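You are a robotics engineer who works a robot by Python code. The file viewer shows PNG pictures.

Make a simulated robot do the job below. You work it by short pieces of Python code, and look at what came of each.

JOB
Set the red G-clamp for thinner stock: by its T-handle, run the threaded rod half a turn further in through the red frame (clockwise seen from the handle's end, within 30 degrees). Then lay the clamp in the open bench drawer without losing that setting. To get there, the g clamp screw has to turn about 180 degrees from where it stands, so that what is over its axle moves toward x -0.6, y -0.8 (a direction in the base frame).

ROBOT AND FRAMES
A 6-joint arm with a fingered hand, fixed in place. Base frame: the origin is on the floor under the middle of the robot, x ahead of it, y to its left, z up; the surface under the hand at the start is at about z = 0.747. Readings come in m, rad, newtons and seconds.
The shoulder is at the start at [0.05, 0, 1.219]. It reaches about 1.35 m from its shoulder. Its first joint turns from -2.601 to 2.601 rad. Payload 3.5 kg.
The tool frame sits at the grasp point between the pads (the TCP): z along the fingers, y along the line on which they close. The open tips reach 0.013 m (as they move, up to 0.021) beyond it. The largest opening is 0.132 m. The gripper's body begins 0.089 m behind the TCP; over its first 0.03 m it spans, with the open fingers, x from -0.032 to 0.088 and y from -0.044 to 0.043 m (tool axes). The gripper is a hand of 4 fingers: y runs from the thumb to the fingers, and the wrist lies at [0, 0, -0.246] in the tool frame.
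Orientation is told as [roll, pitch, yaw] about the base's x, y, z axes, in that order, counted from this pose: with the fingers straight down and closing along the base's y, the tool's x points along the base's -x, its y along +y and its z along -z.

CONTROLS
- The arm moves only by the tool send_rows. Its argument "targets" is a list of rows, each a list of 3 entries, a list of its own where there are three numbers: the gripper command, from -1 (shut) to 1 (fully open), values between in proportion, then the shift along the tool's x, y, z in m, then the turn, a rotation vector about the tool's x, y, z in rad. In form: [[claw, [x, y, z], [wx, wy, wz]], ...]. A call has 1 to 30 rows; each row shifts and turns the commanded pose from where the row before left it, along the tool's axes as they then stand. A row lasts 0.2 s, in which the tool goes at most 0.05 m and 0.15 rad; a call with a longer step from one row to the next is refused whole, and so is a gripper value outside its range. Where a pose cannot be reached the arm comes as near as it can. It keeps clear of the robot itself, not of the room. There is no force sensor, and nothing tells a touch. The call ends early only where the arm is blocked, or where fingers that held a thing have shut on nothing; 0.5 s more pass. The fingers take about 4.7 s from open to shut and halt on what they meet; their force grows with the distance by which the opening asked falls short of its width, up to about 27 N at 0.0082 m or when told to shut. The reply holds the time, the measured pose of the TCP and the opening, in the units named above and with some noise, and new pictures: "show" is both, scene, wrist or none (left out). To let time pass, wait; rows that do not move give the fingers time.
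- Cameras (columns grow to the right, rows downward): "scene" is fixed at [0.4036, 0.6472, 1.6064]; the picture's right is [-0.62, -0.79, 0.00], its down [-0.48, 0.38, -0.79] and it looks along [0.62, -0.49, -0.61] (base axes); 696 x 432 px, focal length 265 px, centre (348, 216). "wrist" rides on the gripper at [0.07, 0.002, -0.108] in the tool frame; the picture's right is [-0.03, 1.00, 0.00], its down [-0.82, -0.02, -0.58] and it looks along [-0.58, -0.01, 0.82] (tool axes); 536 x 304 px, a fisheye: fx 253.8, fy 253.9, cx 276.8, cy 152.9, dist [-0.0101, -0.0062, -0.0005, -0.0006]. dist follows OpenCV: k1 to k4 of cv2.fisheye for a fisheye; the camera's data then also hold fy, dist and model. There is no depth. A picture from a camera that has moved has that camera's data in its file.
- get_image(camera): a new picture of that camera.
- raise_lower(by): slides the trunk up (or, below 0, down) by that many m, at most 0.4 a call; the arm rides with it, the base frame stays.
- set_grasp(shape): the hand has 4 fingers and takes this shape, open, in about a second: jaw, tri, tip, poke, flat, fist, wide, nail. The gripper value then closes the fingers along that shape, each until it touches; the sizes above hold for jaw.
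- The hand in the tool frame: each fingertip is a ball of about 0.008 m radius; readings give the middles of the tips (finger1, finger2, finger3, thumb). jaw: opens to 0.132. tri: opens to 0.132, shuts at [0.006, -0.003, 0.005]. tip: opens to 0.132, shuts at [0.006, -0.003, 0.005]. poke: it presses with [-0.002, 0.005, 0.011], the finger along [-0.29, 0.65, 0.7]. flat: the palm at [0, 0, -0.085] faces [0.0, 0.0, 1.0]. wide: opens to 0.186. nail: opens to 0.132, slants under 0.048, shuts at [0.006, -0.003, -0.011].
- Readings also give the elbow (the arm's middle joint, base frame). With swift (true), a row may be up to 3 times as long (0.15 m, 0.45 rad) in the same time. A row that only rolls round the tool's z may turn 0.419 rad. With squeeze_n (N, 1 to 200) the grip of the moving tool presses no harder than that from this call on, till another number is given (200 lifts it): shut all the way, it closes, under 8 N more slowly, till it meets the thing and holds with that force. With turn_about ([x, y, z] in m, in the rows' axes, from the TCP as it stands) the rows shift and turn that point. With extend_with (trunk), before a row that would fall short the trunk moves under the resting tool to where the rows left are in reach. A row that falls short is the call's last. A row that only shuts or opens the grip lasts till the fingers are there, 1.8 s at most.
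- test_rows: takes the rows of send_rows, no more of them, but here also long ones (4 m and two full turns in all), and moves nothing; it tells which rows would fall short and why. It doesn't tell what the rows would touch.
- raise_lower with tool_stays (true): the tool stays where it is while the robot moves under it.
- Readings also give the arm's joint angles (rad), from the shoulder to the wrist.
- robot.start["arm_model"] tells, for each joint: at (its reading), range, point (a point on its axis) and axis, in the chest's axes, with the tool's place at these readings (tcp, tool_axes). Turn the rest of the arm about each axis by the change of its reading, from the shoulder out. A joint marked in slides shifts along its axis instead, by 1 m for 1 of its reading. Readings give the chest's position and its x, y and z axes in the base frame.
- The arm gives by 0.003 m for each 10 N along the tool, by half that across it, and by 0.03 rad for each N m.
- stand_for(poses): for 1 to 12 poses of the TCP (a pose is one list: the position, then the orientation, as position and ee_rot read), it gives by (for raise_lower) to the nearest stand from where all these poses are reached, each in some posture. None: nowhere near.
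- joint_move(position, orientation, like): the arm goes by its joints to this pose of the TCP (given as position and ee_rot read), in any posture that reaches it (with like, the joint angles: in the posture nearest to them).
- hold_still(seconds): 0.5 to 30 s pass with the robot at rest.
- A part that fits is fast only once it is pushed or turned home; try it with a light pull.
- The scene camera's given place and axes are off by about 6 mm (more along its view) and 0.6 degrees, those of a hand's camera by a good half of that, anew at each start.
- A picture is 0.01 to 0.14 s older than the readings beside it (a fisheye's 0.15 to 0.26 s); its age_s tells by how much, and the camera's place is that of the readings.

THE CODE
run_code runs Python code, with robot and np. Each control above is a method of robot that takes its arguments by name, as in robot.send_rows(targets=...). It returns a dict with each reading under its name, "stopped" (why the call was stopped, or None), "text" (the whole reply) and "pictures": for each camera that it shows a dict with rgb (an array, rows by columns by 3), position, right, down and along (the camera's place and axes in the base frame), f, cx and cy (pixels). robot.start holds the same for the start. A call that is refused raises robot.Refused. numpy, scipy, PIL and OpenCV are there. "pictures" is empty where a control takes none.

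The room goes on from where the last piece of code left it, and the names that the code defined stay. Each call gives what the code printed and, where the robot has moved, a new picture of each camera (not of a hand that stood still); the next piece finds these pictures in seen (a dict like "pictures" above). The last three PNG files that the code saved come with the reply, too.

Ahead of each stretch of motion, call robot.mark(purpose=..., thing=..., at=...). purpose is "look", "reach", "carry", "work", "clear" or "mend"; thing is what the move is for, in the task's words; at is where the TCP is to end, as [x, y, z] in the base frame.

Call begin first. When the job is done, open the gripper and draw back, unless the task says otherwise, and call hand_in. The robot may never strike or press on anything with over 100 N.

Request:
begin()

```text
The code runs in /workdir/runs/start0.
time_s: 0.0
position: [0.9618, -0.0859, 0.9725]
ee_rot: [0.0, -0.001, 0.001]
gripper_width: 0.1319
shape: jaw
fingertips: [[0.0181, 0.0743, 0.0049], [-0.0179, 0.0741, 0.0054], [-0.0186, -0.0745, 0.0053], [0.0171, -0.0739, 0.005]]
joint angles: [0.094, 0.0, 0.173, 0.262, 0.0, -1.571, -1.665]
elbow: [0.8633, -0.0748, 1.2171]
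trunk travel left (down, up): [-0.884, 0.086]
chest position: [-0.0001, -0.0012, 1.2198]
chest axes: [[1.0, 0.0, 0.0], [0.0, 1.0, 0.0], [0.0, 0.0, 1.0]]
at 0 s; pictures: scene, wrist
```

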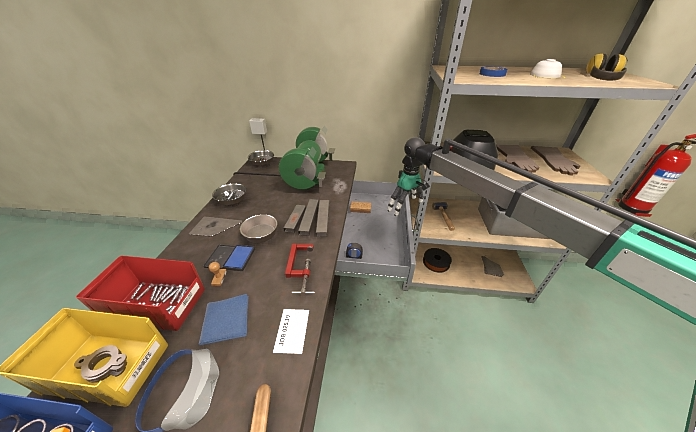

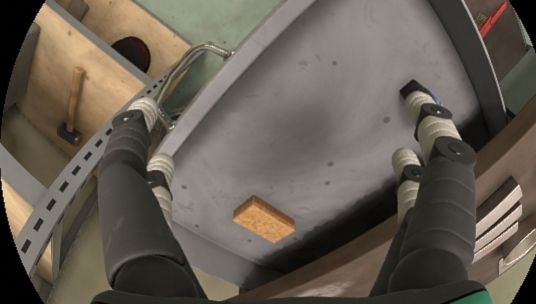

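```python
import numpy as np, cv2
from PIL import Image
s=robot.start
print({k:(v if k not in('pictures','text') else None) for k,v in s.items()})
for c,p in s['pictures'].items():
    print(c,{k:v for k,v in p.items() if k!='rgb'})
im=s['pictures']['scene']['rgb']
Image.fromarray(im[225:315,265:345]).resize((960,1080),Image.BICUBIC).save('a.png')
Image.fromarray(im[140:340,230:460]).resize((1150,1000),Image.BICUBIC).save('b.png')
```

```text
{'stopped': None, 'text': None, 'time_s': 0.0, 'position': [0.9618, -0.0859, 0.9725], 'ee_rot': [0.0, -0.001, 0.001], 'gripper_width': 0.1319, 'shape': 'jaw', 'fingertips': [[0.0181, 0.0743, 0.0049], [-0.0179, 0.0741, 0.0054], [-0.0186, -0.0745, 0.0053], [0.0171, -0.0739, 0.005]], 'joint angles': [0.094, 0.0, 0.173, 0.262, 0.0, -1.571, -1.665], 'elbow': [0.8633, -0.0748, 1.2171], 'trunk travel left (down, up)': [-0.884, 0.086], 'chest position': [-0.0001, -0.0012, 1.2198], 'chest axes': [[1.0, 0.0, 0.0], [0.0, 1.0, 0.0], [0.0, 0.0, 1.0]], 'pictures': None, 'arm_model': {'at': [0.09442, 0.00017, 0.17331, 0.26197, -0.00017, -1.5708, -1.66522], 'range': [[-2.56563, 2.56563], [0.0, 0.0], [0.0, 0.31416], [0.0, 0.31416], [-2.86234, 2.86234], [-2.00713, 2.00713], [-3.00197, 3.00197]], 'point': [[0.05, 0.0, -0.11], [0.05, 0.0, 0.0], [0.581, -0.0503, 0.0], [0.8617, -0.0769, 0.0], [0.8617, -0.0769, 0.0], [0.9612, -0.0863, 0.0], [0.9612, -0.0863, -0.065]], 'axis': [[0.0, 0.0, -1.0], [0.0, 0.0, 0.0], [0.9956, -0.0943, 0.0], [0.9956, -0.0943, 0.0], [0.9956, -0.0943, 0.0], [-0.0943, -0.9955, 0.0001], [0.0, -0.0001, -1.0]], 'slides': [False, False, True, True, False, False, False], 'tcp': [0.9612, -0.0863, -0.2463], 'tool_axes': [[-1.0, 0.0, 0.0], [0.0, 1.0, -0.0001], [0.0, -0.0001, -1.0]]}}
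scene {'position': array([0.4036, 0.6472, 1.6064]), 'right': array([-0.6175, -0.7866,  0.    ]), 'down': array([-0.4823,  0.3787, -0.7899]), 'along': array([ 0.6213, -0.4878, -0.6132]), 'f': 265.4, 'cx': 348.0, 'cy': 216.0, 'age_s': 0.031}
wrist {'position': array([ 0.8932, -0.0835,  1.08  ]), 'right': array([2.670e-02, 9.997e-01, 5.000e-04]), 'down': array([ 0.8153, -0.0221,  0.5787]), 'along': array([ 0.5785, -0.015 , -0.8155]), 'f': 253.8, 'cx': 276.8, 'cy': 152.9, 'fy': 253.9, 'dist': array([-0.0101, -0.0062, -0.0005, -0.0006]), 'model': 'fisheye', 'age_s': 0.246}
at 0 s; pictures: a.png, b.png
```

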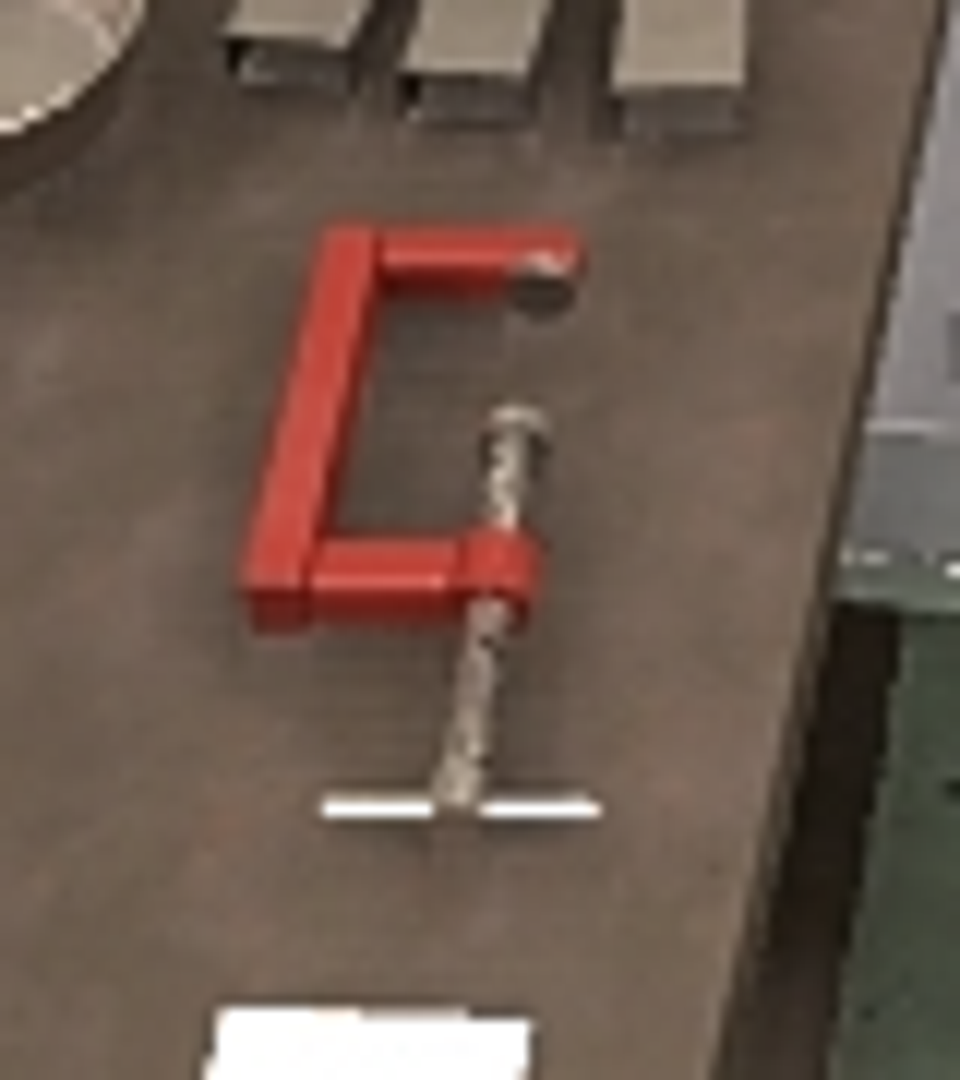

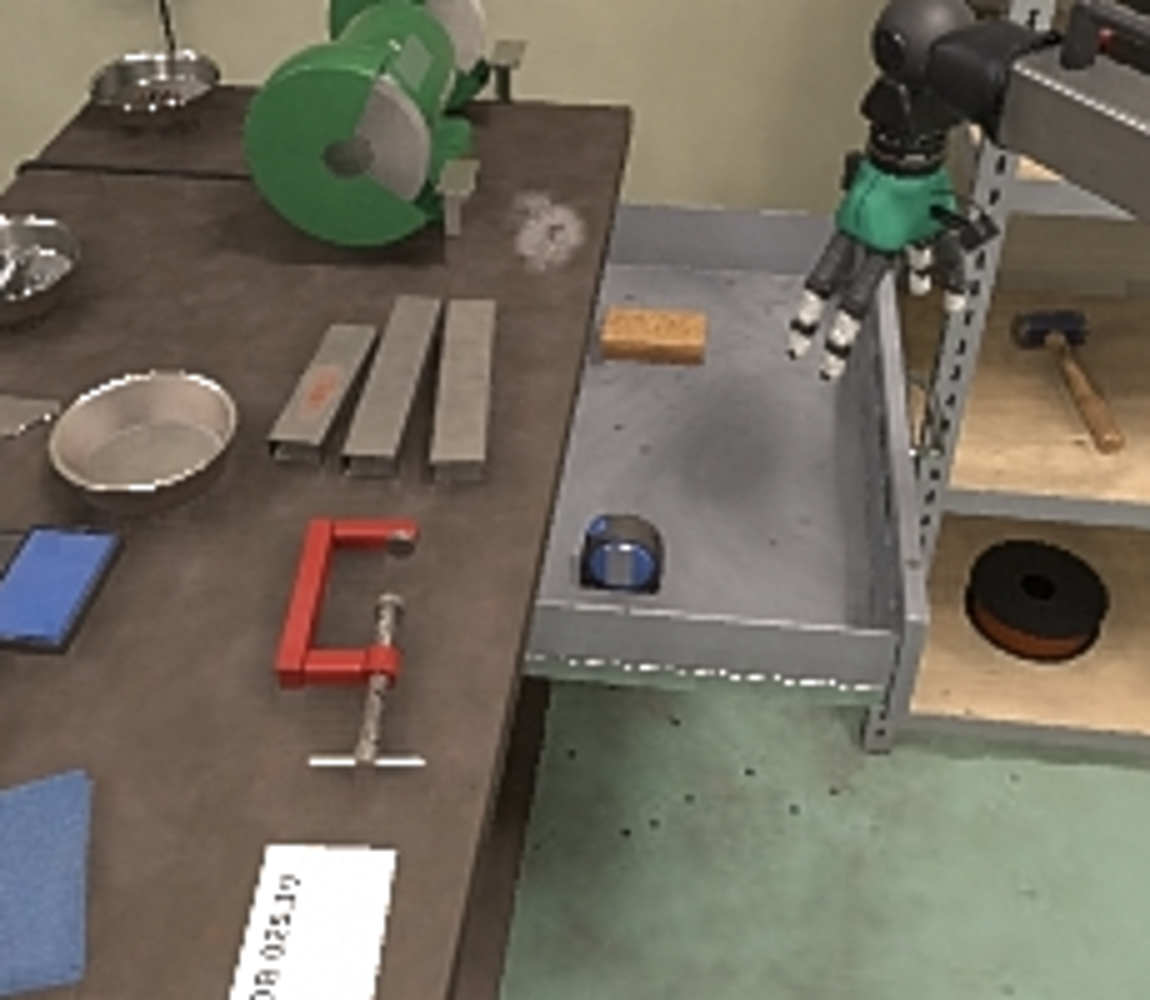

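```python
from scipy.spatial.transform import Rotation as Rot
def ray(p,u,v):
    if p.get('model')=='fisheye':
        K=np.array([[p['f'],0,p['cx']],[0,p['fy'],p['cy']],[0,0,1.]])
        xd=(u-p['cx'])/p['f']; yd=(v-p['cy'])/p['fy']; td=np.hypot(xd,yd); t=td
        k=p['dist']
        for i in range(20):
            t=td/(1+k[0]*t**2+k[1]*t**4+k[2]*t**6+k[3]*t**8)
        d=np.array([np.sin(t)*xd/max(td,1e-9),np.sin(t)*yd/max(td,1e-9),np.cos(t)])
    else:
        d=np.array([(u-p['cx'])/p['f'],(v-p['cy'])/p['f'],1.])
    w=d[0]*np.array(p['right'])+d[1]*np.array(p['down'])+d[2]*np.array(p['along'])
    return np.array(p['position'],float),w/np.linalg.norm(w)
def proj(p,X):
    X=np.array(X,float)-np.array(p['position']); x,y,z=X@p['right'],X@p['down'],X@p['along']
    if p.get('model')=='fisheye':
        r=np.hypot(x,y); t=np.arctan2(r,z); k=p['dist']
        td=t*(1+k[0]*t**2+k[1]*t**4+k[2]*t**6+k[3]*t**8)
        return np.array([p['cx']+p['f']*td*x/r,p['cy']+p['fy']*td*y/r]).T
    return np.array([p['cx']+p['f']*x/z,p['cy']+p['f']*y/z]).T
def onz(p,u,v,z):
    o,d=ray(p,u,v); return o+d*(z-o[2])/d[2]
def tri(obs):
    A=np.zeros((3,3));b=np.zeros(3);R=[]
    for p,u,v in obs:
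        o,d=ray(p,u,v);M=np.eye(3)-np.outer(d,d);A+=M;b+=M@o;R.append((o,M))
    X=np.linalg.solve(A,b)
    return X,[float(np.linalg.norm(M@(X-o))) for o,M in R]
def crop(p,u0,v0,u1,v1,k,name,pts=None,grid=10):
    im=p['rgb'] if isinstance(p,dict) else p
    c=cv2.resize(np.ascontiguousarray(im[v0:v1,u0:u1]),None,fx=k,fy=k,interpolation=cv2.INTER_CUBIC)
    if grid:
        for u in range((u0+grid-1)//grid*grid,u1,grid):
            x=int((u-u0+.5)*k); cv2.line(c,(x,0),(x,8),(255,255,0),1); cv2.putText(c,str(u),(x-12,20),0,0.4,(255,255,0),1)
        for v in range((v0+grid-1)//grid*grid,v1,grid):
            y=int((v-v0+.5)*k); cv2.line(c,(0,y),(8,y),(255,255,0),1); cv2.putText(c,str(v),(10,y+4),0,0.4,(255,255,0),1)
    if pts is not None:
        for q in pts:
            cv2.circle(c,(int((q[0]-u0+.5)*k),int((q[1]-v0+.5)*k)),3,(0,255,0),-1)
    Image.fromarray(c).save(name)
def avg(cam,n=8):
    ps=[robot.get_image(camera=cam)['pictures'][cam] for i in range(n)]
    p=dict(ps[-1]); p['rgb']=np.mean([q['rgb'].astype(float) for q in ps],0).round().astype(np.uint8)
    for k in('position','right','down','along'): p[k]=np.mean([q[k] for q in ps],0)
    return p
S0=avg('scene');W0=avg('wrist')
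crop(W0,0,0,536,304,3,'a.png',grid=20)
crop(W0,440,0,536,100,10,'b.png')
crop(S0,270,170,430,310,8,'c.png')
print(robot.test_rows(targets=[[1,[0,0,0.1],[0,0,0]]])['text'])
print(robot.test_rows(targets=[[1,[0,0,-0.08],[0,0,0]]])['text'])
print(robot.test_rows(targets=[[1,[0,0,-0.15],[0,0,0]]])['text'])
```

```text
would fall short: row 1 (row 1: the arm can't take that pose from this posture; short by 0.099 m and 0.0 rad; the last pose is in reach with the trunk moved by -0.1 m; with extend_with the robot looks for a place from which the rows are in reach)
fingertips at the last pose, as now bent (base frame): [[0.943, -0.012, 0.868], [0.979, -0.012, 0.868], [0.979, -0.16, 0.868], [0.943, -0.16, 0.868]]
would fall short: row 1 (row 1: the arm can't take that pose from this posture; short by 0.081 m and 0.0 rad; no clear posture reaches the last pose from here; with extend_with the robot looks for a place from which the rows are in reach)
fingertips at the last pose, as now bent (base frame): [[0.943, -0.012, 1.048], [0.979, -0.012, 1.048], [0.979, -0.16, 1.048], [0.943, -0.16, 1.048]]
would fall short: row 1 (row 1: the arm can't take that pose from this posture; short by 0.151 m and 0.0 rad; no clear posture reaches the last pose from here; with extend_with the robot looks for a place from which the rows are in reach)
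fingertips at the last pose, as now bent (base frame): [[0.943, -0.012, 1.118], [0.979, -0.012, 1.118], [0.979, -0.16, 1.118], [0.943, -0.16, 1.118]]
at 0 s; pictures: scene, wrist, a.png, b.png, c.png
```

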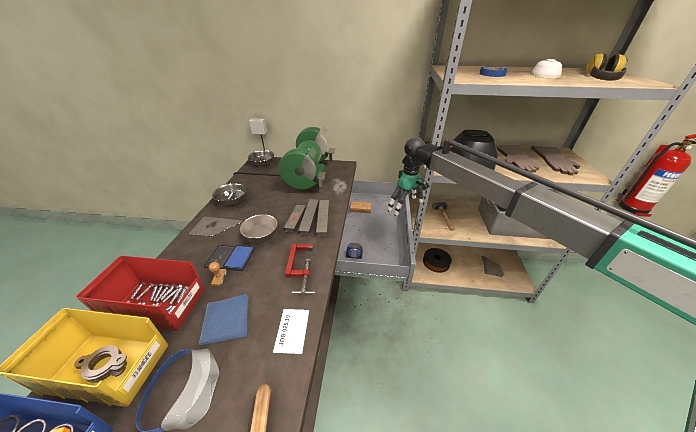

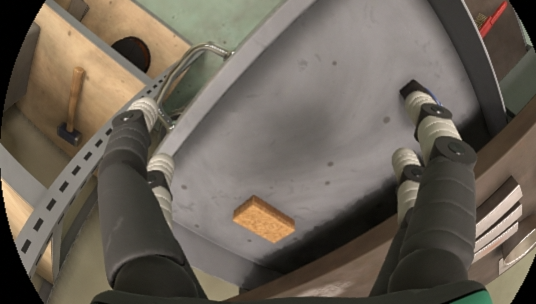

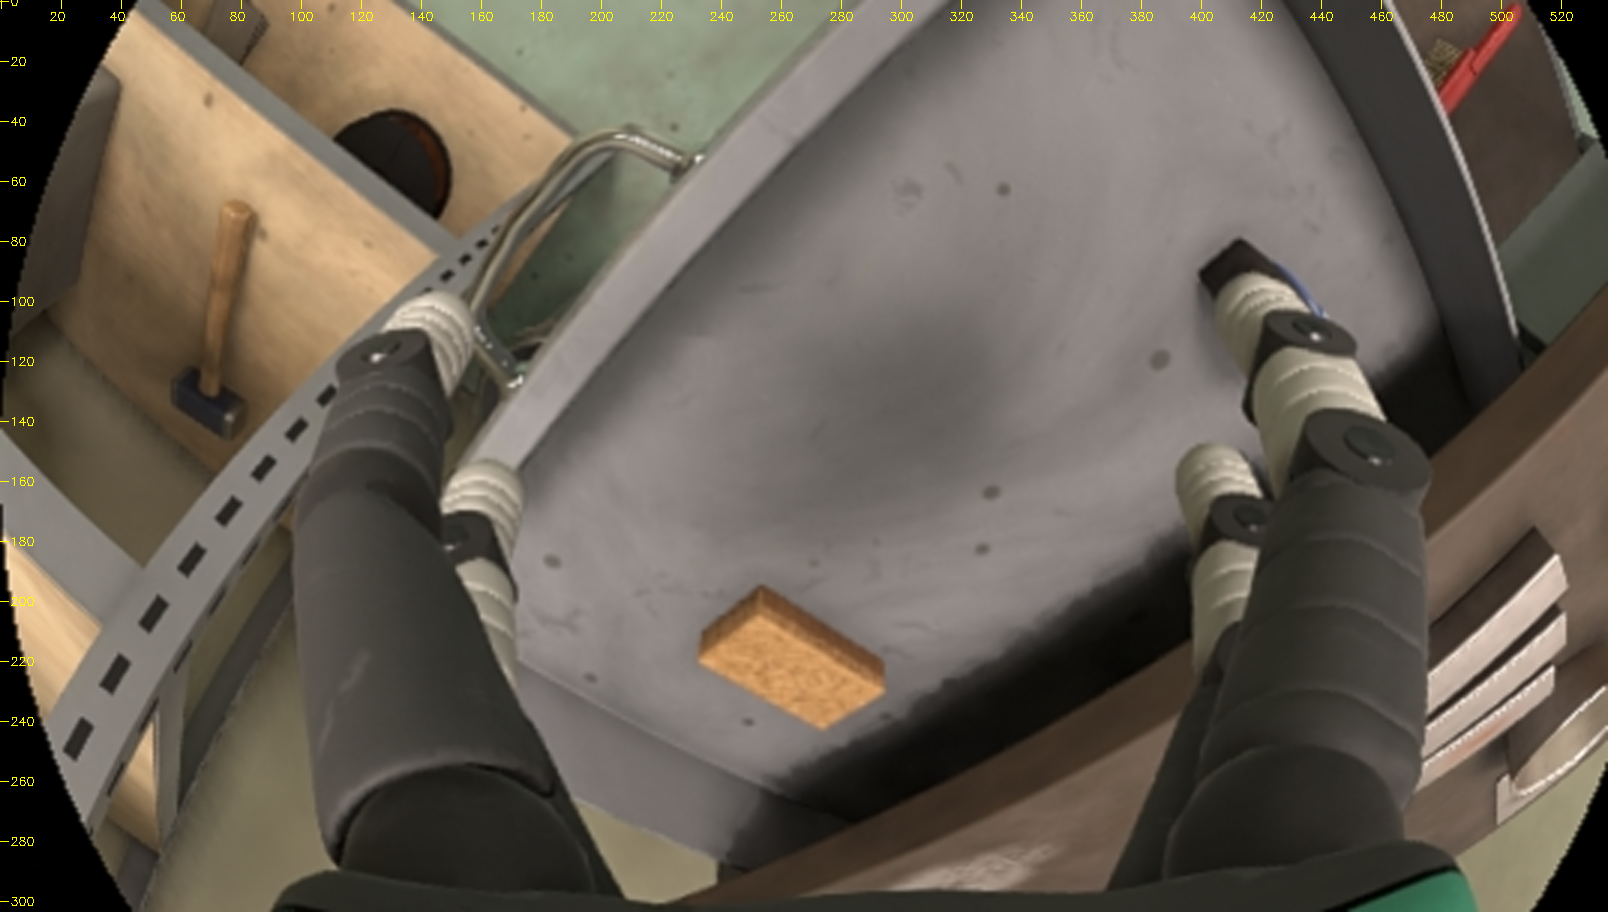

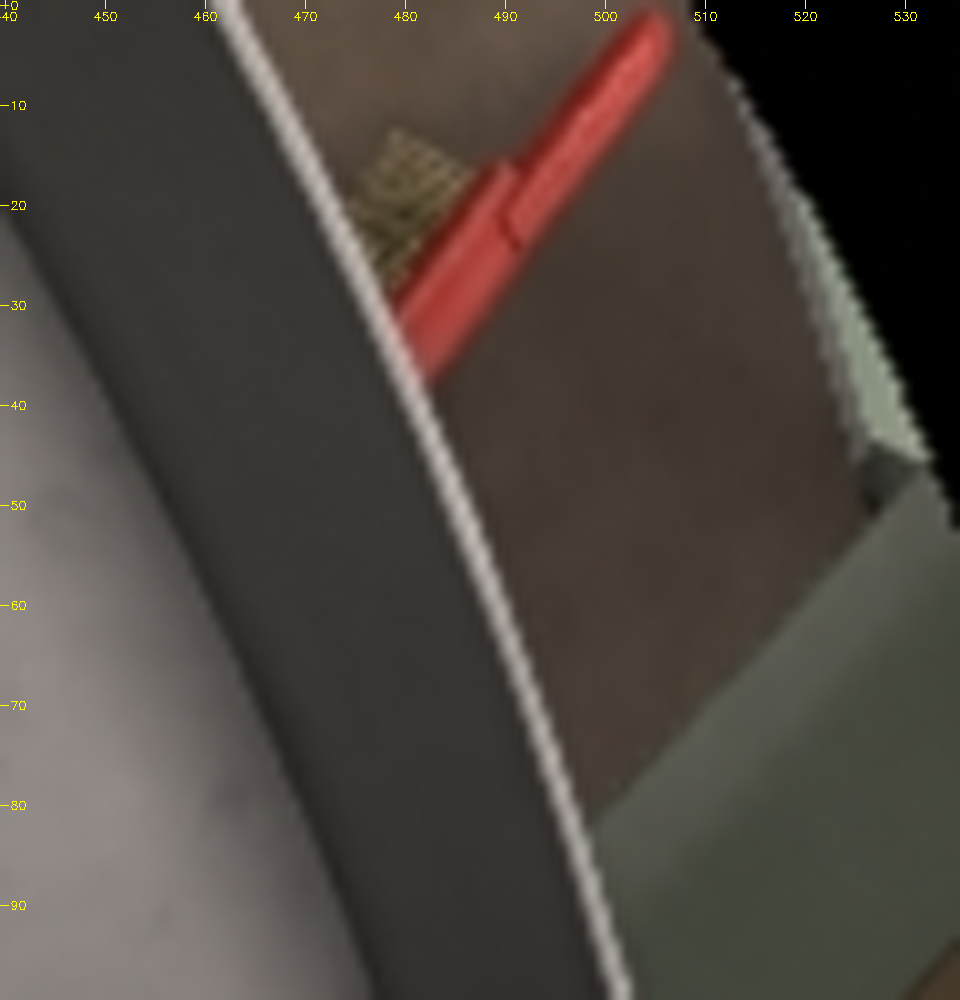

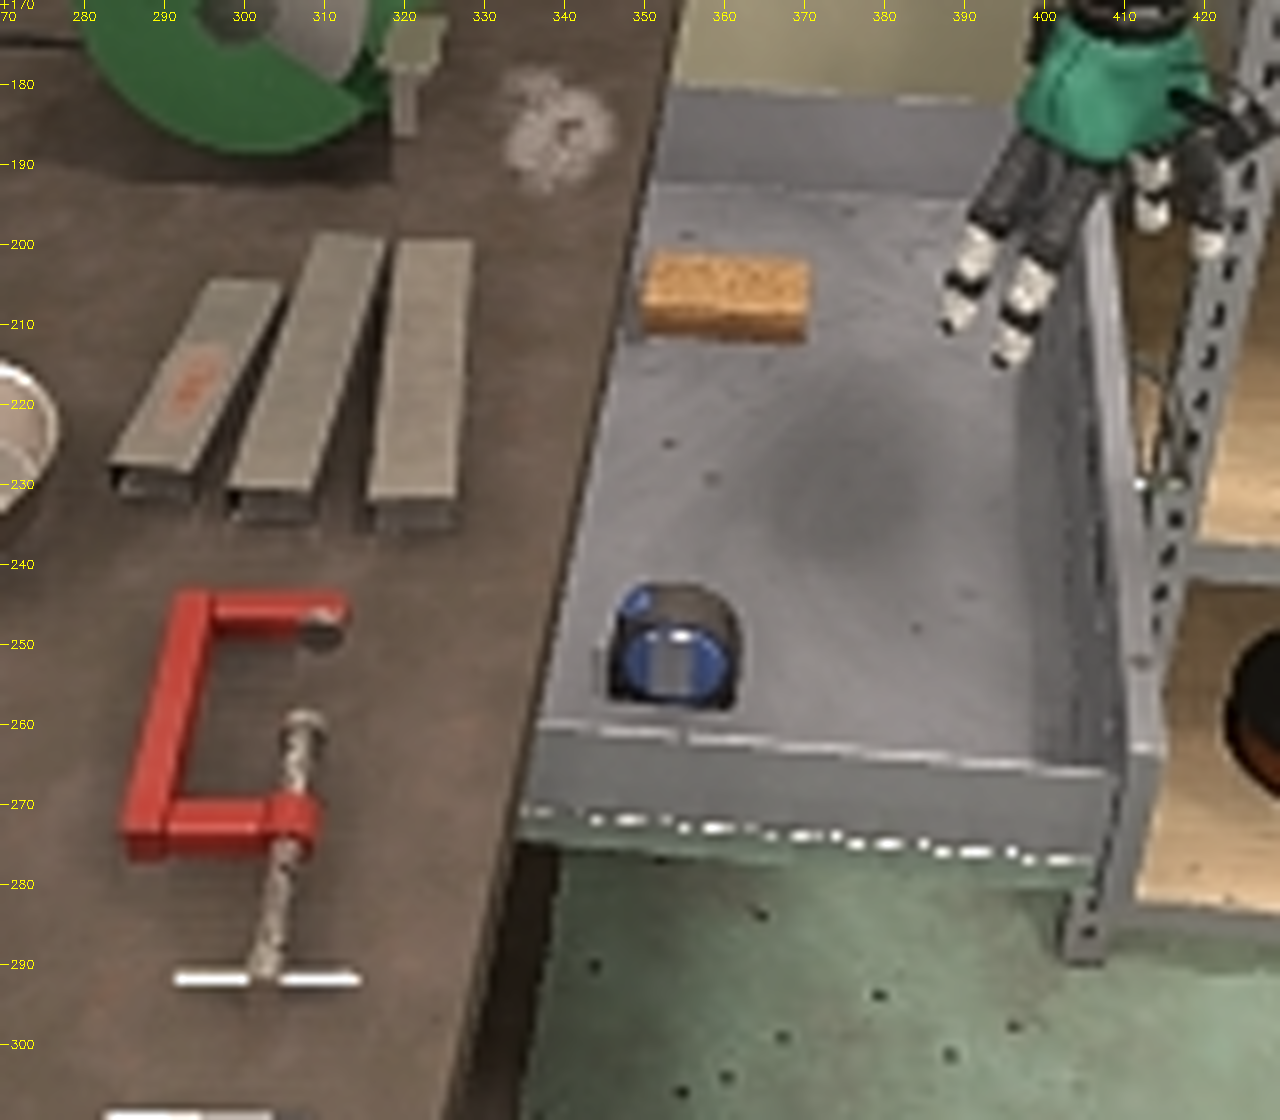

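```python
np.set_printoptions(precision=4,suppress=True)
print('spot',tri([(S0,384,248),(W0,334,62.5)]))
print('spot',tri([(S0,358.5,229.3),(W0,330,163.5)]))
print('spot',tri([(S0,353.2,224.8),(W0,327,182.5)]))
print('cork',tri([(S0,370.5,208.5),(W0,252.5,199)]))
print('cork',tri([(S0,349.5,207.5),(W0,294,230)]))
print('tube',tri([(S0,326.3,231.3),(W0,519,184)]))
print('tube',tri([(S0,315.3,231.3),(W0,522,195)]))
print('tube',tri([(S0,308.5,230.3),(W0,521,204)]))
for z in(0.88,0.9,0.92):
    print(z,'edge',onz(S0,354,175,z),onz(S0,340,240,z),onz(S0,325,308,z),onz(S0,302,431,z),'| wrist',onz(W0,395,231,z),onz(W0,535,118,z),onz(W0,290,292,z))
for dz in (0.005,0.01,0.02,0.03,0.05,-0.01,-0.03):
    print(dz,robot.test_rows(targets=[[1,[0,0,dz],[0,0,0]]])['text'][:250])
```

```text
spot (array([ 0.9788, -0.0108,  0.757 ]), [0.0003855704390347085, 0.0003855704390344838])
spot (array([ 1.1473, -0.0028,  0.7571]), [0.0011069386220934634, 0.0011069386220938192])
spot (array([ 1.1895, -0.0038,  0.7571]), [0.0014706218111379171, 0.001470621811137717])
cork (array([ 1.2032, -0.1326,  0.7863]), [0.006408196843655044, 0.006408196843655011])
cork (array([ 1.292 , -0.0608,  0.7797]), [0.0014354677641534811, 0.0014354677641530175])
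tube (array([1.0639, 0.2344, 0.9274]), [0.002502252598049637, 0.0025022525980495083])
tube (array([1.0898, 0.268 , 0.9272]), [0.002935700348554537, 0.002935700348554713])
tube (array([1.1112, 0.2857, 0.9273]), [0.0028340567004077615, 0.00283405670040814])
0.88 edge [ 1.412 -0.187  0.88 ] [1.0363 0.1911 0.88  ] [0.8193 0.4111 0.88  ] [0.5993 0.6213 0.88  ] | wrist [1.1775 0.0793 0.88  ] [0.9849 0.2764 0.88  ] [ 1.3625 -0.0706  0.88  ]
0.9 edge [ 1.3842 -0.1641  0.9   ] [1.0189 0.2037 0.9   ] [0.8079 0.4176 0.9   ] [0.5939 0.622  0.9   ] | wrist [1.149 0.063 0.9  ] [0.9757 0.2404 0.9   ] [ 1.3156 -0.0719  0.9   ]
0.92 edge [ 1.3565 -0.1411  0.92  ] [1.0014 0.2162 0.92  ] [0.7964 0.4241 0.92  ] [0.5885 0.6227 0.92  ] | wrist [1.1206 0.0467 0.92  ] [0.9666 0.2044 0.92  ] [ 1.2686 -0.0732  0.92  ]
0.005 would fall short: row 1 (row 1: the arm can't take that pose from this posture; short by 0.005 m and 0.0 rad; no clear posture reaches the last pose from here; with extend_with the robot looks for a place from which the rows are in reach)
fingertips 
0.01 would fall short: row 1 (row 1: the arm can't take that pose from this posture; short by 0.01 m and 0.0 rad; no clear posture reaches the last pose from here; with extend_with the robot looks for a place from which the rows are in reach)
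fingertips a
0.02 would fall short: row 1 (row 1: the arm can't take that pose from this posture; short by 0.02 m and 0.0 rad; no clear posture reaches the last pose from here; with extend_with the robot looks for a place from which the rows are in reach)
fingertips a
0.03 would fall short: row 1 (row 1: the arm can't take that pose from this posture; short by 0.029 m and 0.0 rad; no clear posture reaches the last pose from here; with extend_with the robot looks for a place from which the rows are in reach)
fingertips 
0.05 would fall short: row 1 (row 1: the arm can't take that pose from this posture; short by 0.049 m and 0.0 rad; the last pose is in reach with the trunk moved by -0.05 m; with extend_with the robot looks for a place from which the rows are in reach)
fi
-0.01 would fall short: row 1 (row 1: the arm can't take that pose from this posture; short by 0.01 m and 0.0 rad; no clear posture reaches the last pose from here; with extend_with the robot looks for a place from which the rows are in reach)
fingertips a
-0.03 would fall short: row 1 (row 1: the arm can't take that pose from this posture; short by 0.031 m and 0.0 rad; no clear posture reaches the last pose from here; with extend_with the robot looks for a place from which the rows are in reach)
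fingertips
at 0 s; pictures: scene, wrist
```

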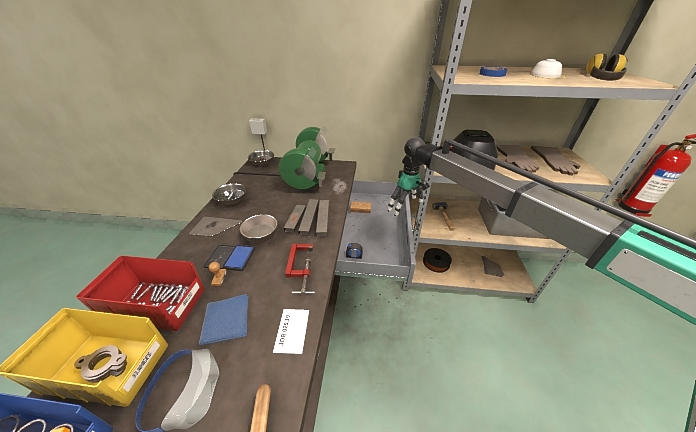

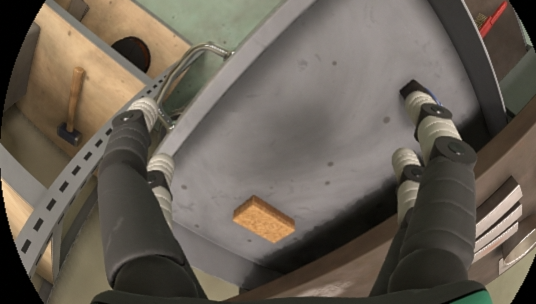

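```python
zb=0.897
P={'spine far out':(292,243.3,.02),'spine far in':(296,243.3,.02),'spine near out':(284.7,273,.02),'spine near in':(290,273,.02),
'far arm tip':(313,244.5,.018),'boss':(306.3,272.5,.012),'pad':(307.6,260.3,.012),'hub':(302.6,291.5,.012),'barL':(291.3,291.8,.012),'barR':(314.5,291.9,.012)}
for k,(u,v,h) in P.items(): print(k,onz(S0,u,v,zb+h))
def topdown(p,z,x0,x1,y0,y1,res,name,pts=None,step=0.05):
    # picture up = +x, picture left = +y
    xs=np.arange(x1,x0,-res); ys=np.arange(y1,y0,-res)
    X,Y=np.meshgrid(xs,ys,indexing='ij')
    uv=proj(p,np.stack([X.ravel(),Y.ravel(),np.full(X.size,z)],1)).reshape(*X.shape,2).astype(np.float32)
    im=cv2.remap(p['rgb'],uv[...,0],uv[...,1],cv2.INTER_CUBIC)
    raw=im.copy()
    for x in np.arange(np.ceil(x0/step)*step,x1,step):
        r=int(round((x1-x)/res)); cv2.line(im,(0,r),(im.shape[1],r),(255,255,0),1); cv2.putText(raw,'x%.2f'%x,(2,r-2),0,0.45,(255,255,0),1); cv2.putText(im,'x%.2f'%x,(2,r-2),0,0.45,(255,255,0),1)
    for y in np.arange(np.ceil(y0/step)*step,y1,step):
        c=int(round((y1-y)/res)); cv2.line(im,(c,0),(c,im.shape[0]),(255,255,0),1); cv2.putText(raw,'y%.2f'%y,(c+2,12),0,0.45,(255,255,0),1); cv2.putText(im,'y%.2f'%y,(c+2,12),0,0.45,(255,255,0),1)
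    im=cv2.addWeighted(im,0.25,raw,0.75,0)
    if pts is not None:
        for q in pts: cv2.circle(im,(int(round((y1-q[1])/res)),int(round((x1-q[0])/res))),3,(0,255,0),-1)
    Image.fromarray(im).save(name)
topdown(S0,zb+0.01,0.5,1.4,-0.1,0.8,0.001,'a.png',step=0.1)
topdown(S0,0.752,0.6,1.5,-0.5,0.4,0.001,'b.png',step=0.1)
```

```text
spine far out [1.1005 0.3664 0.917 ]
spine far in [1.0912 0.3546 0.917 ]
spine near out [0.9892 0.4545 0.917 ]
spine near in [0.9784 0.4406 0.917 ]
far arm tip [1.0484 0.3071 0.915 ]
boss [0.9531 0.3941 0.909 ]
pad [0.9978 0.3618 0.909 ]
hub [0.8944 0.4429 0.909 ]
barL [0.9153 0.4713 0.909 ]
barR [0.8701 0.4143 0.909 ]
at 0 s; pictures: a.png, b.png
```

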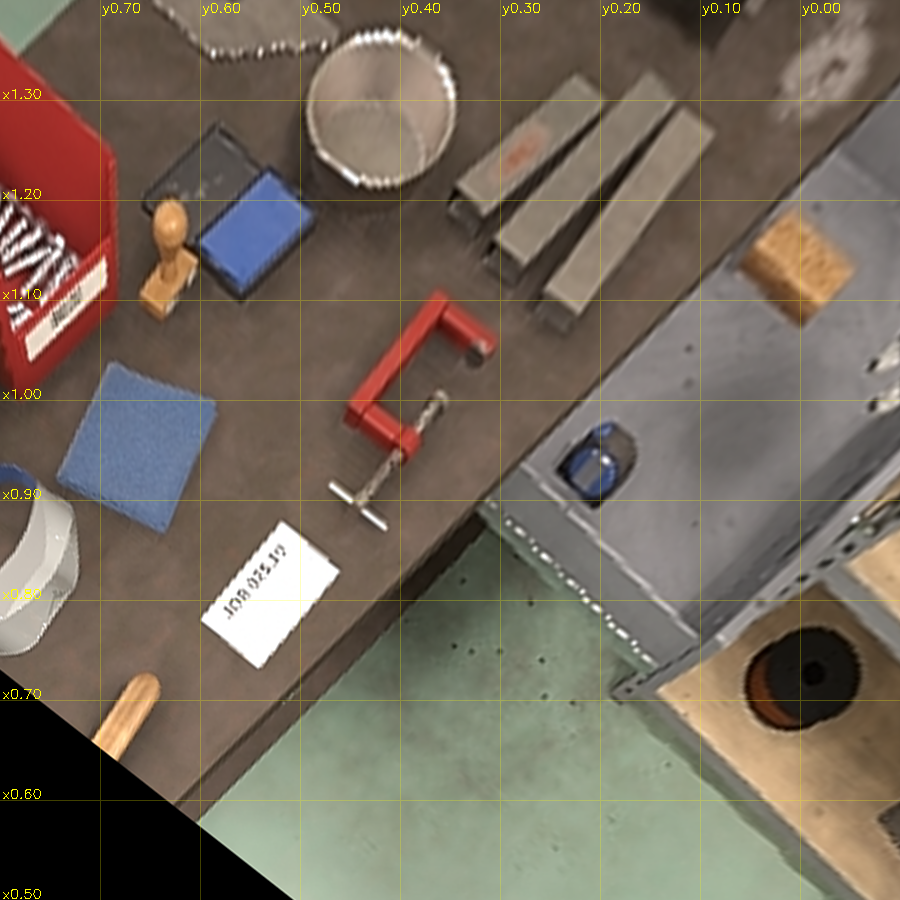

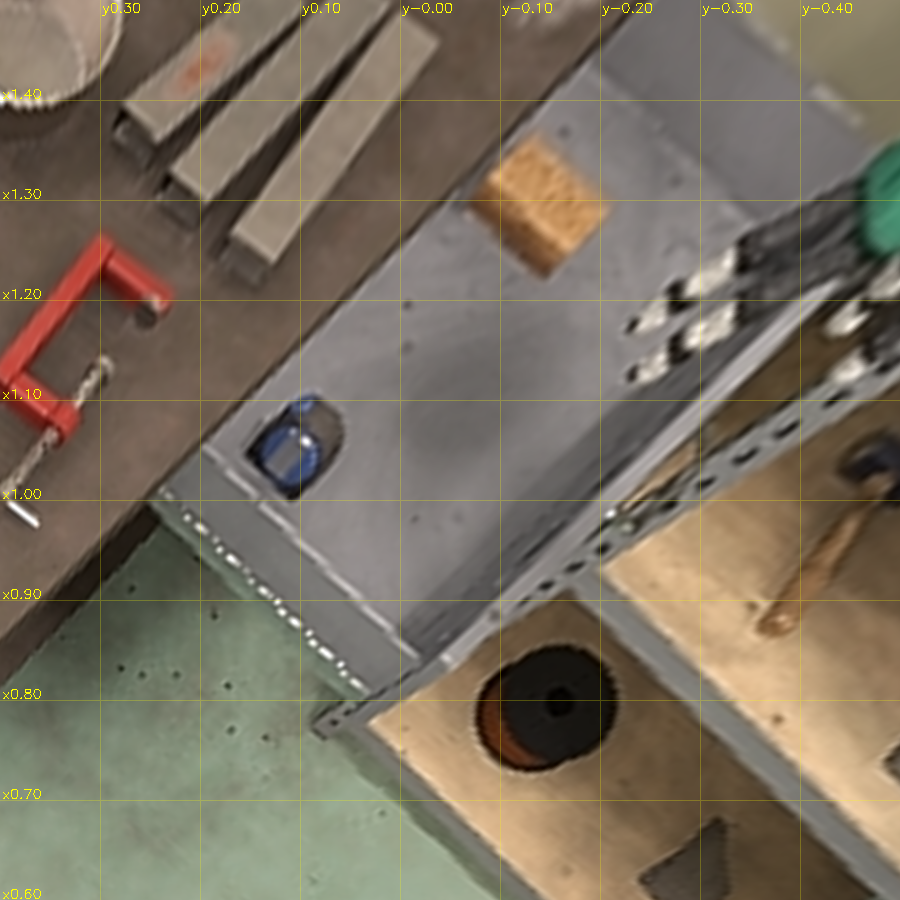

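```python
R0=np.diag([-1.,1,-1])
def Rz(a): return Rot.from_rotvec([0,0,a]).as_matrix()
def Rof(r): return Rot.from_euler('xyz',r['ee_rot']).as_matrix()@R0
def g_of(w): return float(np.clip(2*w/0.132-1,-1,1))
cmd={'p':np.array([0.9612,-0.0863,0.9727]),'R':R0.copy(),'g':1.0}
def mkrows(poses):
    p,R=cmd['p'],cmd['R'];rows=[]
    for g,q,Q in poses:
        rows.append([float(g),[float(x) for x in R.T@(np.array(q)-p)],[float(x) for x in Rot.from_matrix(R.T@Q).as_rotvec()]])
        p,R=np.array(q),Q
    return rows
def brief(r):
    print({k:r.get(k) for k in('stopped','time_s','position','ee_rot','gripper_width','joint angles','chest position','fingertips')})
def go(poses,**kw):
    global last
    rows=mkrows(poses)
    last=robot.send_rows(targets=rows,**kw)
    cmd['g'],cmd['p'],cmd['R']=poses[-1][0],np.array(poses[-1][1]),poses[-1][2]
    brief(last)
    print('cmd err',np.array(last['position'])-cmd['p'],Rot.from_matrix(Rof(last)@cmd['R'].T).as_rotvec())
    if last['stopped']: print(last['text'])
    return last
def lift(by):
    global last
    last=robot.raise_lower(by=float(by)); cmd['p']=cmd['p']+[0,0,by]; brief(last)
    print('cmd err',np.array(last['position'])-cmd['p'])
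    if last['stopped']: print(last['text'])
    return last
def ease(n,a=0.25):
    t=(np.arange(n)+.5)/n; v=np.minimum(1,np.minimum(t,1-t)/a); return np.cumsum(v)/v.sum()
def line(p1,R1,g1,n):
    p0,Ra,g0=cmd['p'],cmd['R'],cmd['g']; w=Rot.from_matrix(R1@Ra.T).as_rotvec()
    return [(g0+(g1-g0)*s,p0+(np.array(p1)-p0)*s,Rot.from_rotvec(w*s).as_matrix()@Ra) for s in ease(n)]
goal=np.array([1.027,0.414,0.9727]); f=0.8
mid=cmd['p']+(goal-cmd['p'])*f
poses=line(mid,Rz(np.radians(-38)*f)@R0,g_of(0.075),13)
print(robot.test_rows(targets=mkrows(poses))['text'])
robot.mark(purpose='reach',thing='red G-clamp',at=[1.027,0.414,0.913])
go(poses)
W1=avg('wrist');S1=avg('scene',4)
crop(W1,0,0,536,304,3,'a.png',grid=20)
```

```text
every row is in reach
fingertips at the last pose, as now bent (base frame): [[1.036, 0.387, 0.968], [1.067, 0.369, 0.968], [0.992, 0.241, 0.968], [0.961, 0.259, 0.968]]
{'stopped': None, 'time_s': 2.5, 'position': [1.0036, 0.2483, 0.974], 'ee_rot': [-0.003, -0.001, -0.438], 'gripper_width': 0.0859, 'joint angles': [-0.257, 0.0, 0.213, 0.293, -0.003, -1.573, -0.876], 'chest position': [-0.0002, -0.0013, 1.2198], 'fingertips': [[0.0182, 0.0503, 0.0045], [-0.0182, 0.05, 0.0049], [-0.018, -0.0495, 0.0047], [0.0172, -0.0509, 0.004]]}
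cmd err [-0.0102 -0.0656  0.0013] [-0.0031  0.0005  0.0926]
at 2 s; pictures: scene, wrist, a.png
```

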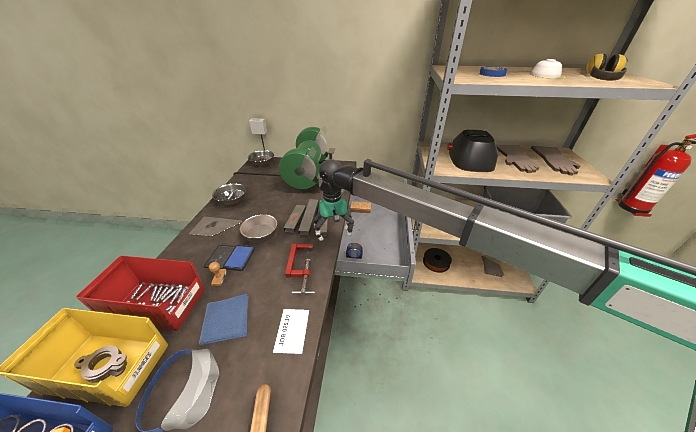

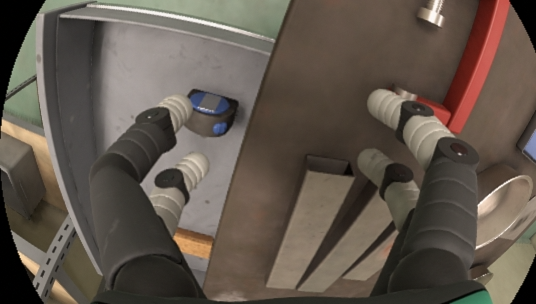

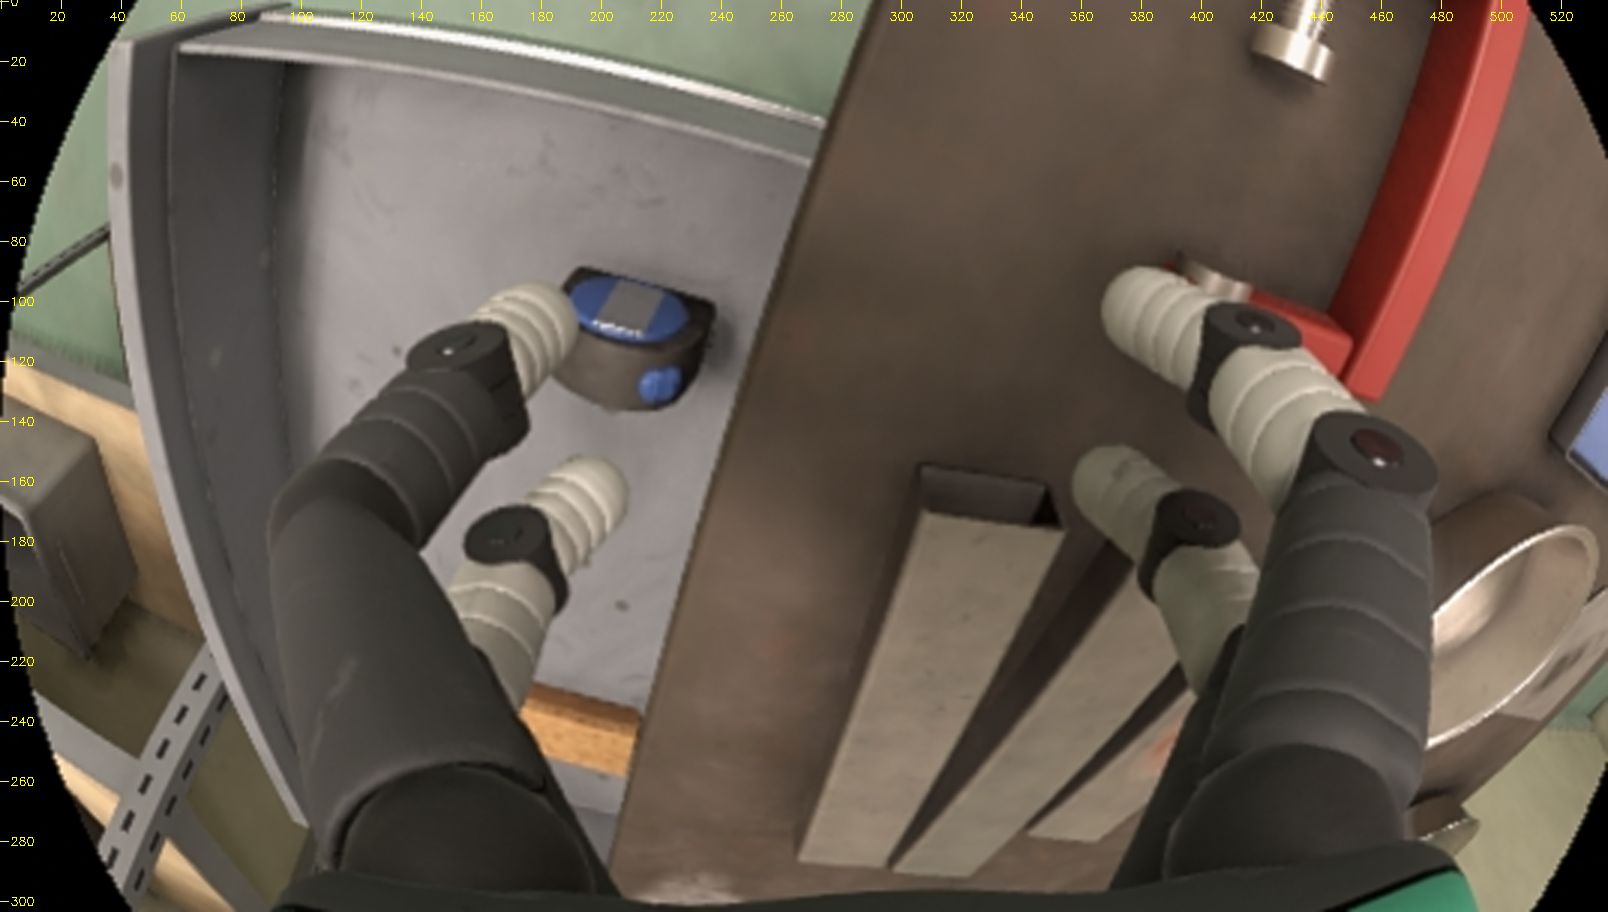

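```python
print(last['text'])
r=robot.get_image(camera='wrist'); print(r['text'])
for g,q,Q in poses: print(g,q)
print(W1['position'],W1['along'])
```

```text
time_s: 2.5
position: [1.0036, 0.2483, 0.974]
ee_rot: [-0.003, -0.001, -0.438]
gripper_width: 0.0859
shape: jaw
fingertips: [[0.0182, 0.0503, 0.0045], [-0.0182, 0.05, 0.0049], [-0.018, -0.0495, 0.0047], [0.0172, -0.0509, 0.004]]
joint angles: [-0.257, 0.0, 0.213, 0.293, -0.003, -1.573, -0.876]
elbow: [0.9089, 0.2233, 1.2211]
out of reach, approached as far as the arm can: row 10 (row 10: the arm can't take that pose from this posture; short by 0.011 m and 0.017 rad)
joints allow a turn about the tool's z of: [3.84, -2.094]
trunk travel left (down, up): [-0.884, 0.086]
chest position: [-0.0002, -0.0013, 1.2198]
chest axes: [[1.0, 0.0001, 0.0], [-0.0001, 1.0, 0.0001], [0.0, -0.0001, 1.0]]
taken
0.9863994273443092 [ 0.962  -0.08    0.9727]
0.945597709377237 [ 0.9645 -0.0611  0.9727]
0.8775948460987831 [ 0.9687 -0.0296  0.9727]
0.7891911238367931 [0.974  0.0114 0.9727]
0.700787401574803 [0.9794 0.0524 0.9727]
0.612383679312813 [0.9848 0.0933 0.9727]
0.523979957050823 [0.9902 0.1343 0.9727]
0.4355762347888331 [0.9956 0.1753 0.9727]
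0.347172512526843 [1.001  0.2162 0.9727]
0.258768790264853 [1.0064 0.2572 0.9727]
0.19076592698639927 [1.0105 0.2887 0.9727]
0.14996420901932694 [1.013  0.3076 0.9727]
0.13636363636363624 [1.0138 0.3139 0.9727]
[0.9417 0.2814 1.0801] [ 0.5164 -0.2627 -0.8151]
at 2 s; pictures: none, as the robot has not moved
```

```python
print(r.keys())
t=robot.test_rows(targets=[[0.26,[0,0,0],[0,0,0]]]);print(t)
print('tube c1',tri([(S0,326.3,231.3),(W1,307.5,170.3)]),tri([(W0,519,184),(W1,307.5,170.3)]))
print('tube c2',tri([(S0,315.3,231.3),(W1,354,176)]),tri([(W0,522,195),(W1,354,176)]))
print('tube bottom',tri([(W0,511,175),(W1,305.7,154)]))
print('tube far',tri([(S0,328.8,199.3),(W1,265.5,285.5)]),tri([(S0,319,199.3),(W1,295,288)]))
print('spine far out',tri([(S0,292,243.3),(W1,459.5,132.5)]))
print('spot',tri([(W0,334,62.5),(W1,131.7,116.5)]),tri([(W0,330,163.5),(W1,206.7,201.3)]))
cmd['p']=np.array([1.0036,0.2483,0.9727]);cmd['R']=Rz(-0.438)@R0;cmd['g']=0.26
poses=line(goal,Rz(np.radians(-38))@R0,g_of(0.05),8)
print(robot.test_rows(targets=mkrows(poses))['text'])
print(robot.stand_for(poses=[[1.027,0.414,0.913,0,0,-0.663]])['text'])
```

```text
dict_keys(['stopped', 'text', 'taken', 'pictures'])
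{'stopped': None, 'text': 'every row is in reach\nfingertips at the last pose, as now bent (base frame): [[1.01, 0.3, 0.97], [1.043, 0.285, 0.97], [1.0, 0.194, 0.97], [0.967, 0.209, 0.97]]', 'every row is in reach': '', 'fingertips at the last pose, as now bent (base frame)': [[1.01, 0.3, 0.97], [1.043, 0.285, 0.97], [1.0, 0.194, 0.97], [0.967, 0.209, 0.97]], 'pictures': {}}
tube c1 (array([1.036 , 0.2537, 0.9609]), [0.001027770498836083, 0.0010277704988359599]) (array([1.0682, 0.2449, 0.921 ]), [0.0007169645630615978, 0.000716964563061594])
tube c2 (array([1.0703, 0.2789, 0.948 ]), [0.001833683240836222, 0.001833683240836701]) (array([1.0935, 0.2782, 0.9207]), [0.00016670479086234856, 0.0001667047908625826])
tube bottom (array([1.0689, 0.2453, 0.8991]), [0.00011504292023212534, 0.00011504292023210067])
tube far (array([1.2584, 0.0959, 0.9147]), [0.006152474980744237, 0.006152474980744063]) (array([1.2687, 0.1407, 0.926 ]), [0.006104871458243411, 0.00610487145824325])
spine far out (array([1.0801, 0.3745, 0.9367]), [0.0003205423003926258, 0.0003205423003924354])
spot (array([ 0.9811, -0.0081,  0.7463]), [0.0009199092430303593, 0.0009199092430299842]) (array([1.1792, 0.0032, 0.741 ]), [0.016385362502140143, 0.016385362502140413])
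would fall short: row 3 (row 3: the arm can't take that pose from this posture; short by 0.019 m and 0.017 rad; no clear posture reaches the last pose from here; with extend_with the robot looks for a place from which the rows are in reach)
fingertips at the last pose, as now bent (base frame): [[1.046, 0.463, 0.97], [1.074, 0.441, 0.97], [1.013, 0.362, 0.97], [0.984, 0.384, 0.97]]
by: None
at 2 s; pictures: scene, wrist
```

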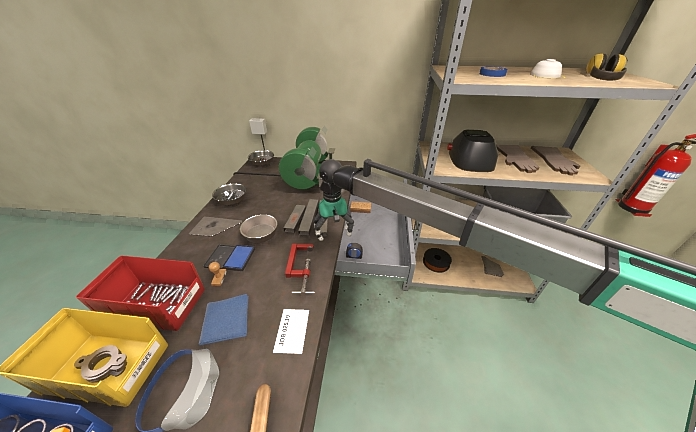

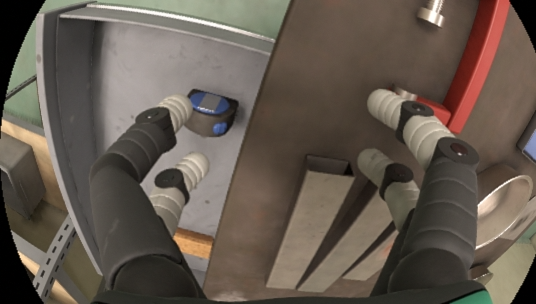

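```python
def T(poses): 
    return robot.test_rows(targets=mkrows(poses))['text'].split('\n')[0][:260]
sh=np.array([0.05,0,0])
def polar(r,az,z): return np.array([0.05+r*np.cos(az),r*np.sin(az),z])
az0=np.arctan2(0.2483,0.9536); print(np.hypot(0.2483,0.9536),az0)
for r_ in (0.9,0.97,0.99,1.0,1.01,1.02,1.04,1.06,1.08,1.1):
    print(r_,T([(0.2,polar(r_,az0,0.9727),cmd['R'])]))
for az in (0.3,0.35,0.4,0.45):
    print('az',az,T([(0.2,polar(0.985,az,0.9727),cmd['R'])]))
for r_ in (0.9,0.97,1.0,1.02,1.04,1.06):
    for z in (0.9727,0.9227,0.913):
        print(r_,z,robot.stand_for(poses=[list(map(float,polar(r_,0.4,z)))+[0,0,-0.663]])['text'])
```

```text
0.985396290839376 0.25472556690117665
0.9 every row is in reach
0.97 every row is in reach
0.99 every row is in reach
1.0 every row is in reach
1.01 every row is in reach
1.02 every row is in reach
1.04 every row is in reach
1.06 every row is in reach
1.08 would fall short: row 1 (row 1: joint 3 at its end (1 is at the shoulder); short by 0.012 m and 0.0 rad; no clear posture reaches the last pose from here; with extend_with the robot looks for a place from which the rows are in reach)
1.1 every row is in reach
az 0.3 every row is in reach
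az 0.35 would fall short: row 1 (row 1: the arm can't take that pose from this posture; short by 0.012 m and 0.0 rad; no clear posture reaches the last pose from here; with extend_with the robot looks for a place from which the rows are in reach)
az 0.4 would fall short: row 1 (row 1: the arm can't take that pose from this posture; short by 0.059 m and 0.0 rad; no clear posture reaches the last pose from here; with extend_with the robot looks for a place from which the rows are in reach)
az 0.45 would fall short: row 1 (row 1: the arm can't take that pose from this posture; short by 0.108 m and 0.0 rad; no clear posture reaches the last pose from here; with extend_with the robot looks for a place from which the rows are in reach)
0.9 0.9727 by: 0.0
0.9 0.9227 by: None
0.9 0.913 by: None
0.97 0.9727 by: 0.0
0.97 0.9227 by: None
0.97 0.913 by: None
1.0 0.9727 by: 0.0
1.0 0.9227 by: None
1.0 0.913 by: None
1.02 0.9727 by: 0.0
1.02 0.9227 by: None
1.02 0.913 by: None
1.04 0.9727 by: None
1.04 0.9227 by: None
1.04 0.913 by: None
1.06 0.9727 by: None
1.06 0.9227 by: None
1.06 0.913 by: None
at 2 s; pictures: scene, wrist
```

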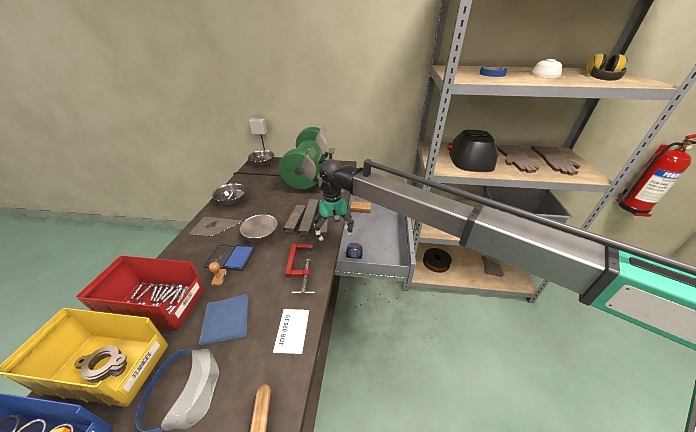

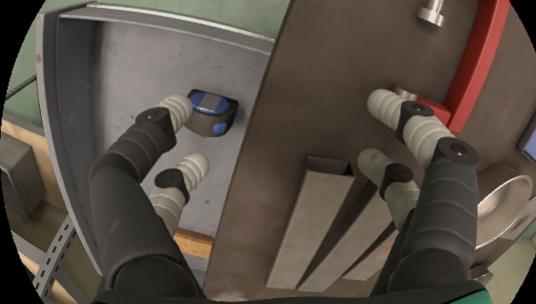

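```python
for dz in (-0.002,-0.001,-0.0005,-0.0002,0,0.0001,0.0002,0.0003,0.0005,0.0007,0.001,0.0015,0.002,0.003):
    print(dz,T([(0.2,polar(0.985,0.45,0.9727+dz),cmd['R'])])[:130])
for dz in (-0.003,-0.002,-0.001,-0.0005,-0.0002,0.0002,0.0005,0.001,0.002,0.003,0.004):
    print('pure',dz,T([(0.2,cmd['p']+[0,0,dz],cmd['R'])])[:130])
```

```text
-0.002 every row is in reach
-0.001 every row is in reach
-0.0005 every row is in reach
-0.0002 every row is in reach
0 would fall short: row 1 (row 1: the arm can't take that pose from this posture; short by 0.108 m and 0.0 rad; no clear posture rea
0.0001 would fall short: row 1 (row 1: the arm can't take that pose from this posture; short by 0.108 m and 0.0 rad; no clear posture rea
0.0002 would fall short: row 1 (row 1: the arm can't take that pose from this posture; short by 0.108 m and 0.0 rad; no clear posture rea
0.0003 would fall short: row 1 (row 1: the arm can't take that pose from this posture; short by 0.108 m and 0.0 rad; no clear posture rea
0.0005 would fall short: row 1 (row 1: the arm can't take that pose from this posture; short by 0.12 m and 0.0 rad; no clear posture reac
0.0007 would fall short: row 1 (row 1: the arm can't take that pose from this posture; short by 0.12 m and 0.0 rad; no clear posture reac
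0.001 would fall short: row 1 (row 1: the arm can't take that pose from this posture; short by 0.12 m and 0.0 rad; no clear posture reac
0.0015 would fall short: row 1 (row 1: the arm can't take that pose from this posture; short by 0.132 m and 0.0 rad; no clear posture rea
0.002 would fall short: row 1 (row 1: the arm can't take that pose from this posture; short by 0.143 m and 0.0 rad; no clear posture rea
0.003 would fall short: row 1 (row 1: the arm can't take that pose from this posture; short by 0.143 m and 0.0 rad; no clear posture rea
pure -0.003 every row is in reach
pure -0.002 every row is in reach
pure -0.001 every row is in reach
pure -0.0005 every row is in reach
pure -0.0002 every row is in reach
pure 0.0002 every row is in reach
pure 0.0005 every row is in reach
pure 0.001 every row is in reach
pure 0.002 would fall short: row 1 (row 1: the arm can't take that pose from this posture; short by 0.003 m and 0.0 rad; no clear posture rea
pure 0.003 would fall short: row 1 (row 1: the arm can't take that pose from this posture; short by 0.004 m and 0.0 rad; no clear posture rea
pure 0.004 would fall short: row 1 (row 1: the arm can't take that pose from this posture; short by 0.005 m and 0.0 rad; no clear posture rea
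at 2 s; pictures: scene, wrist
```

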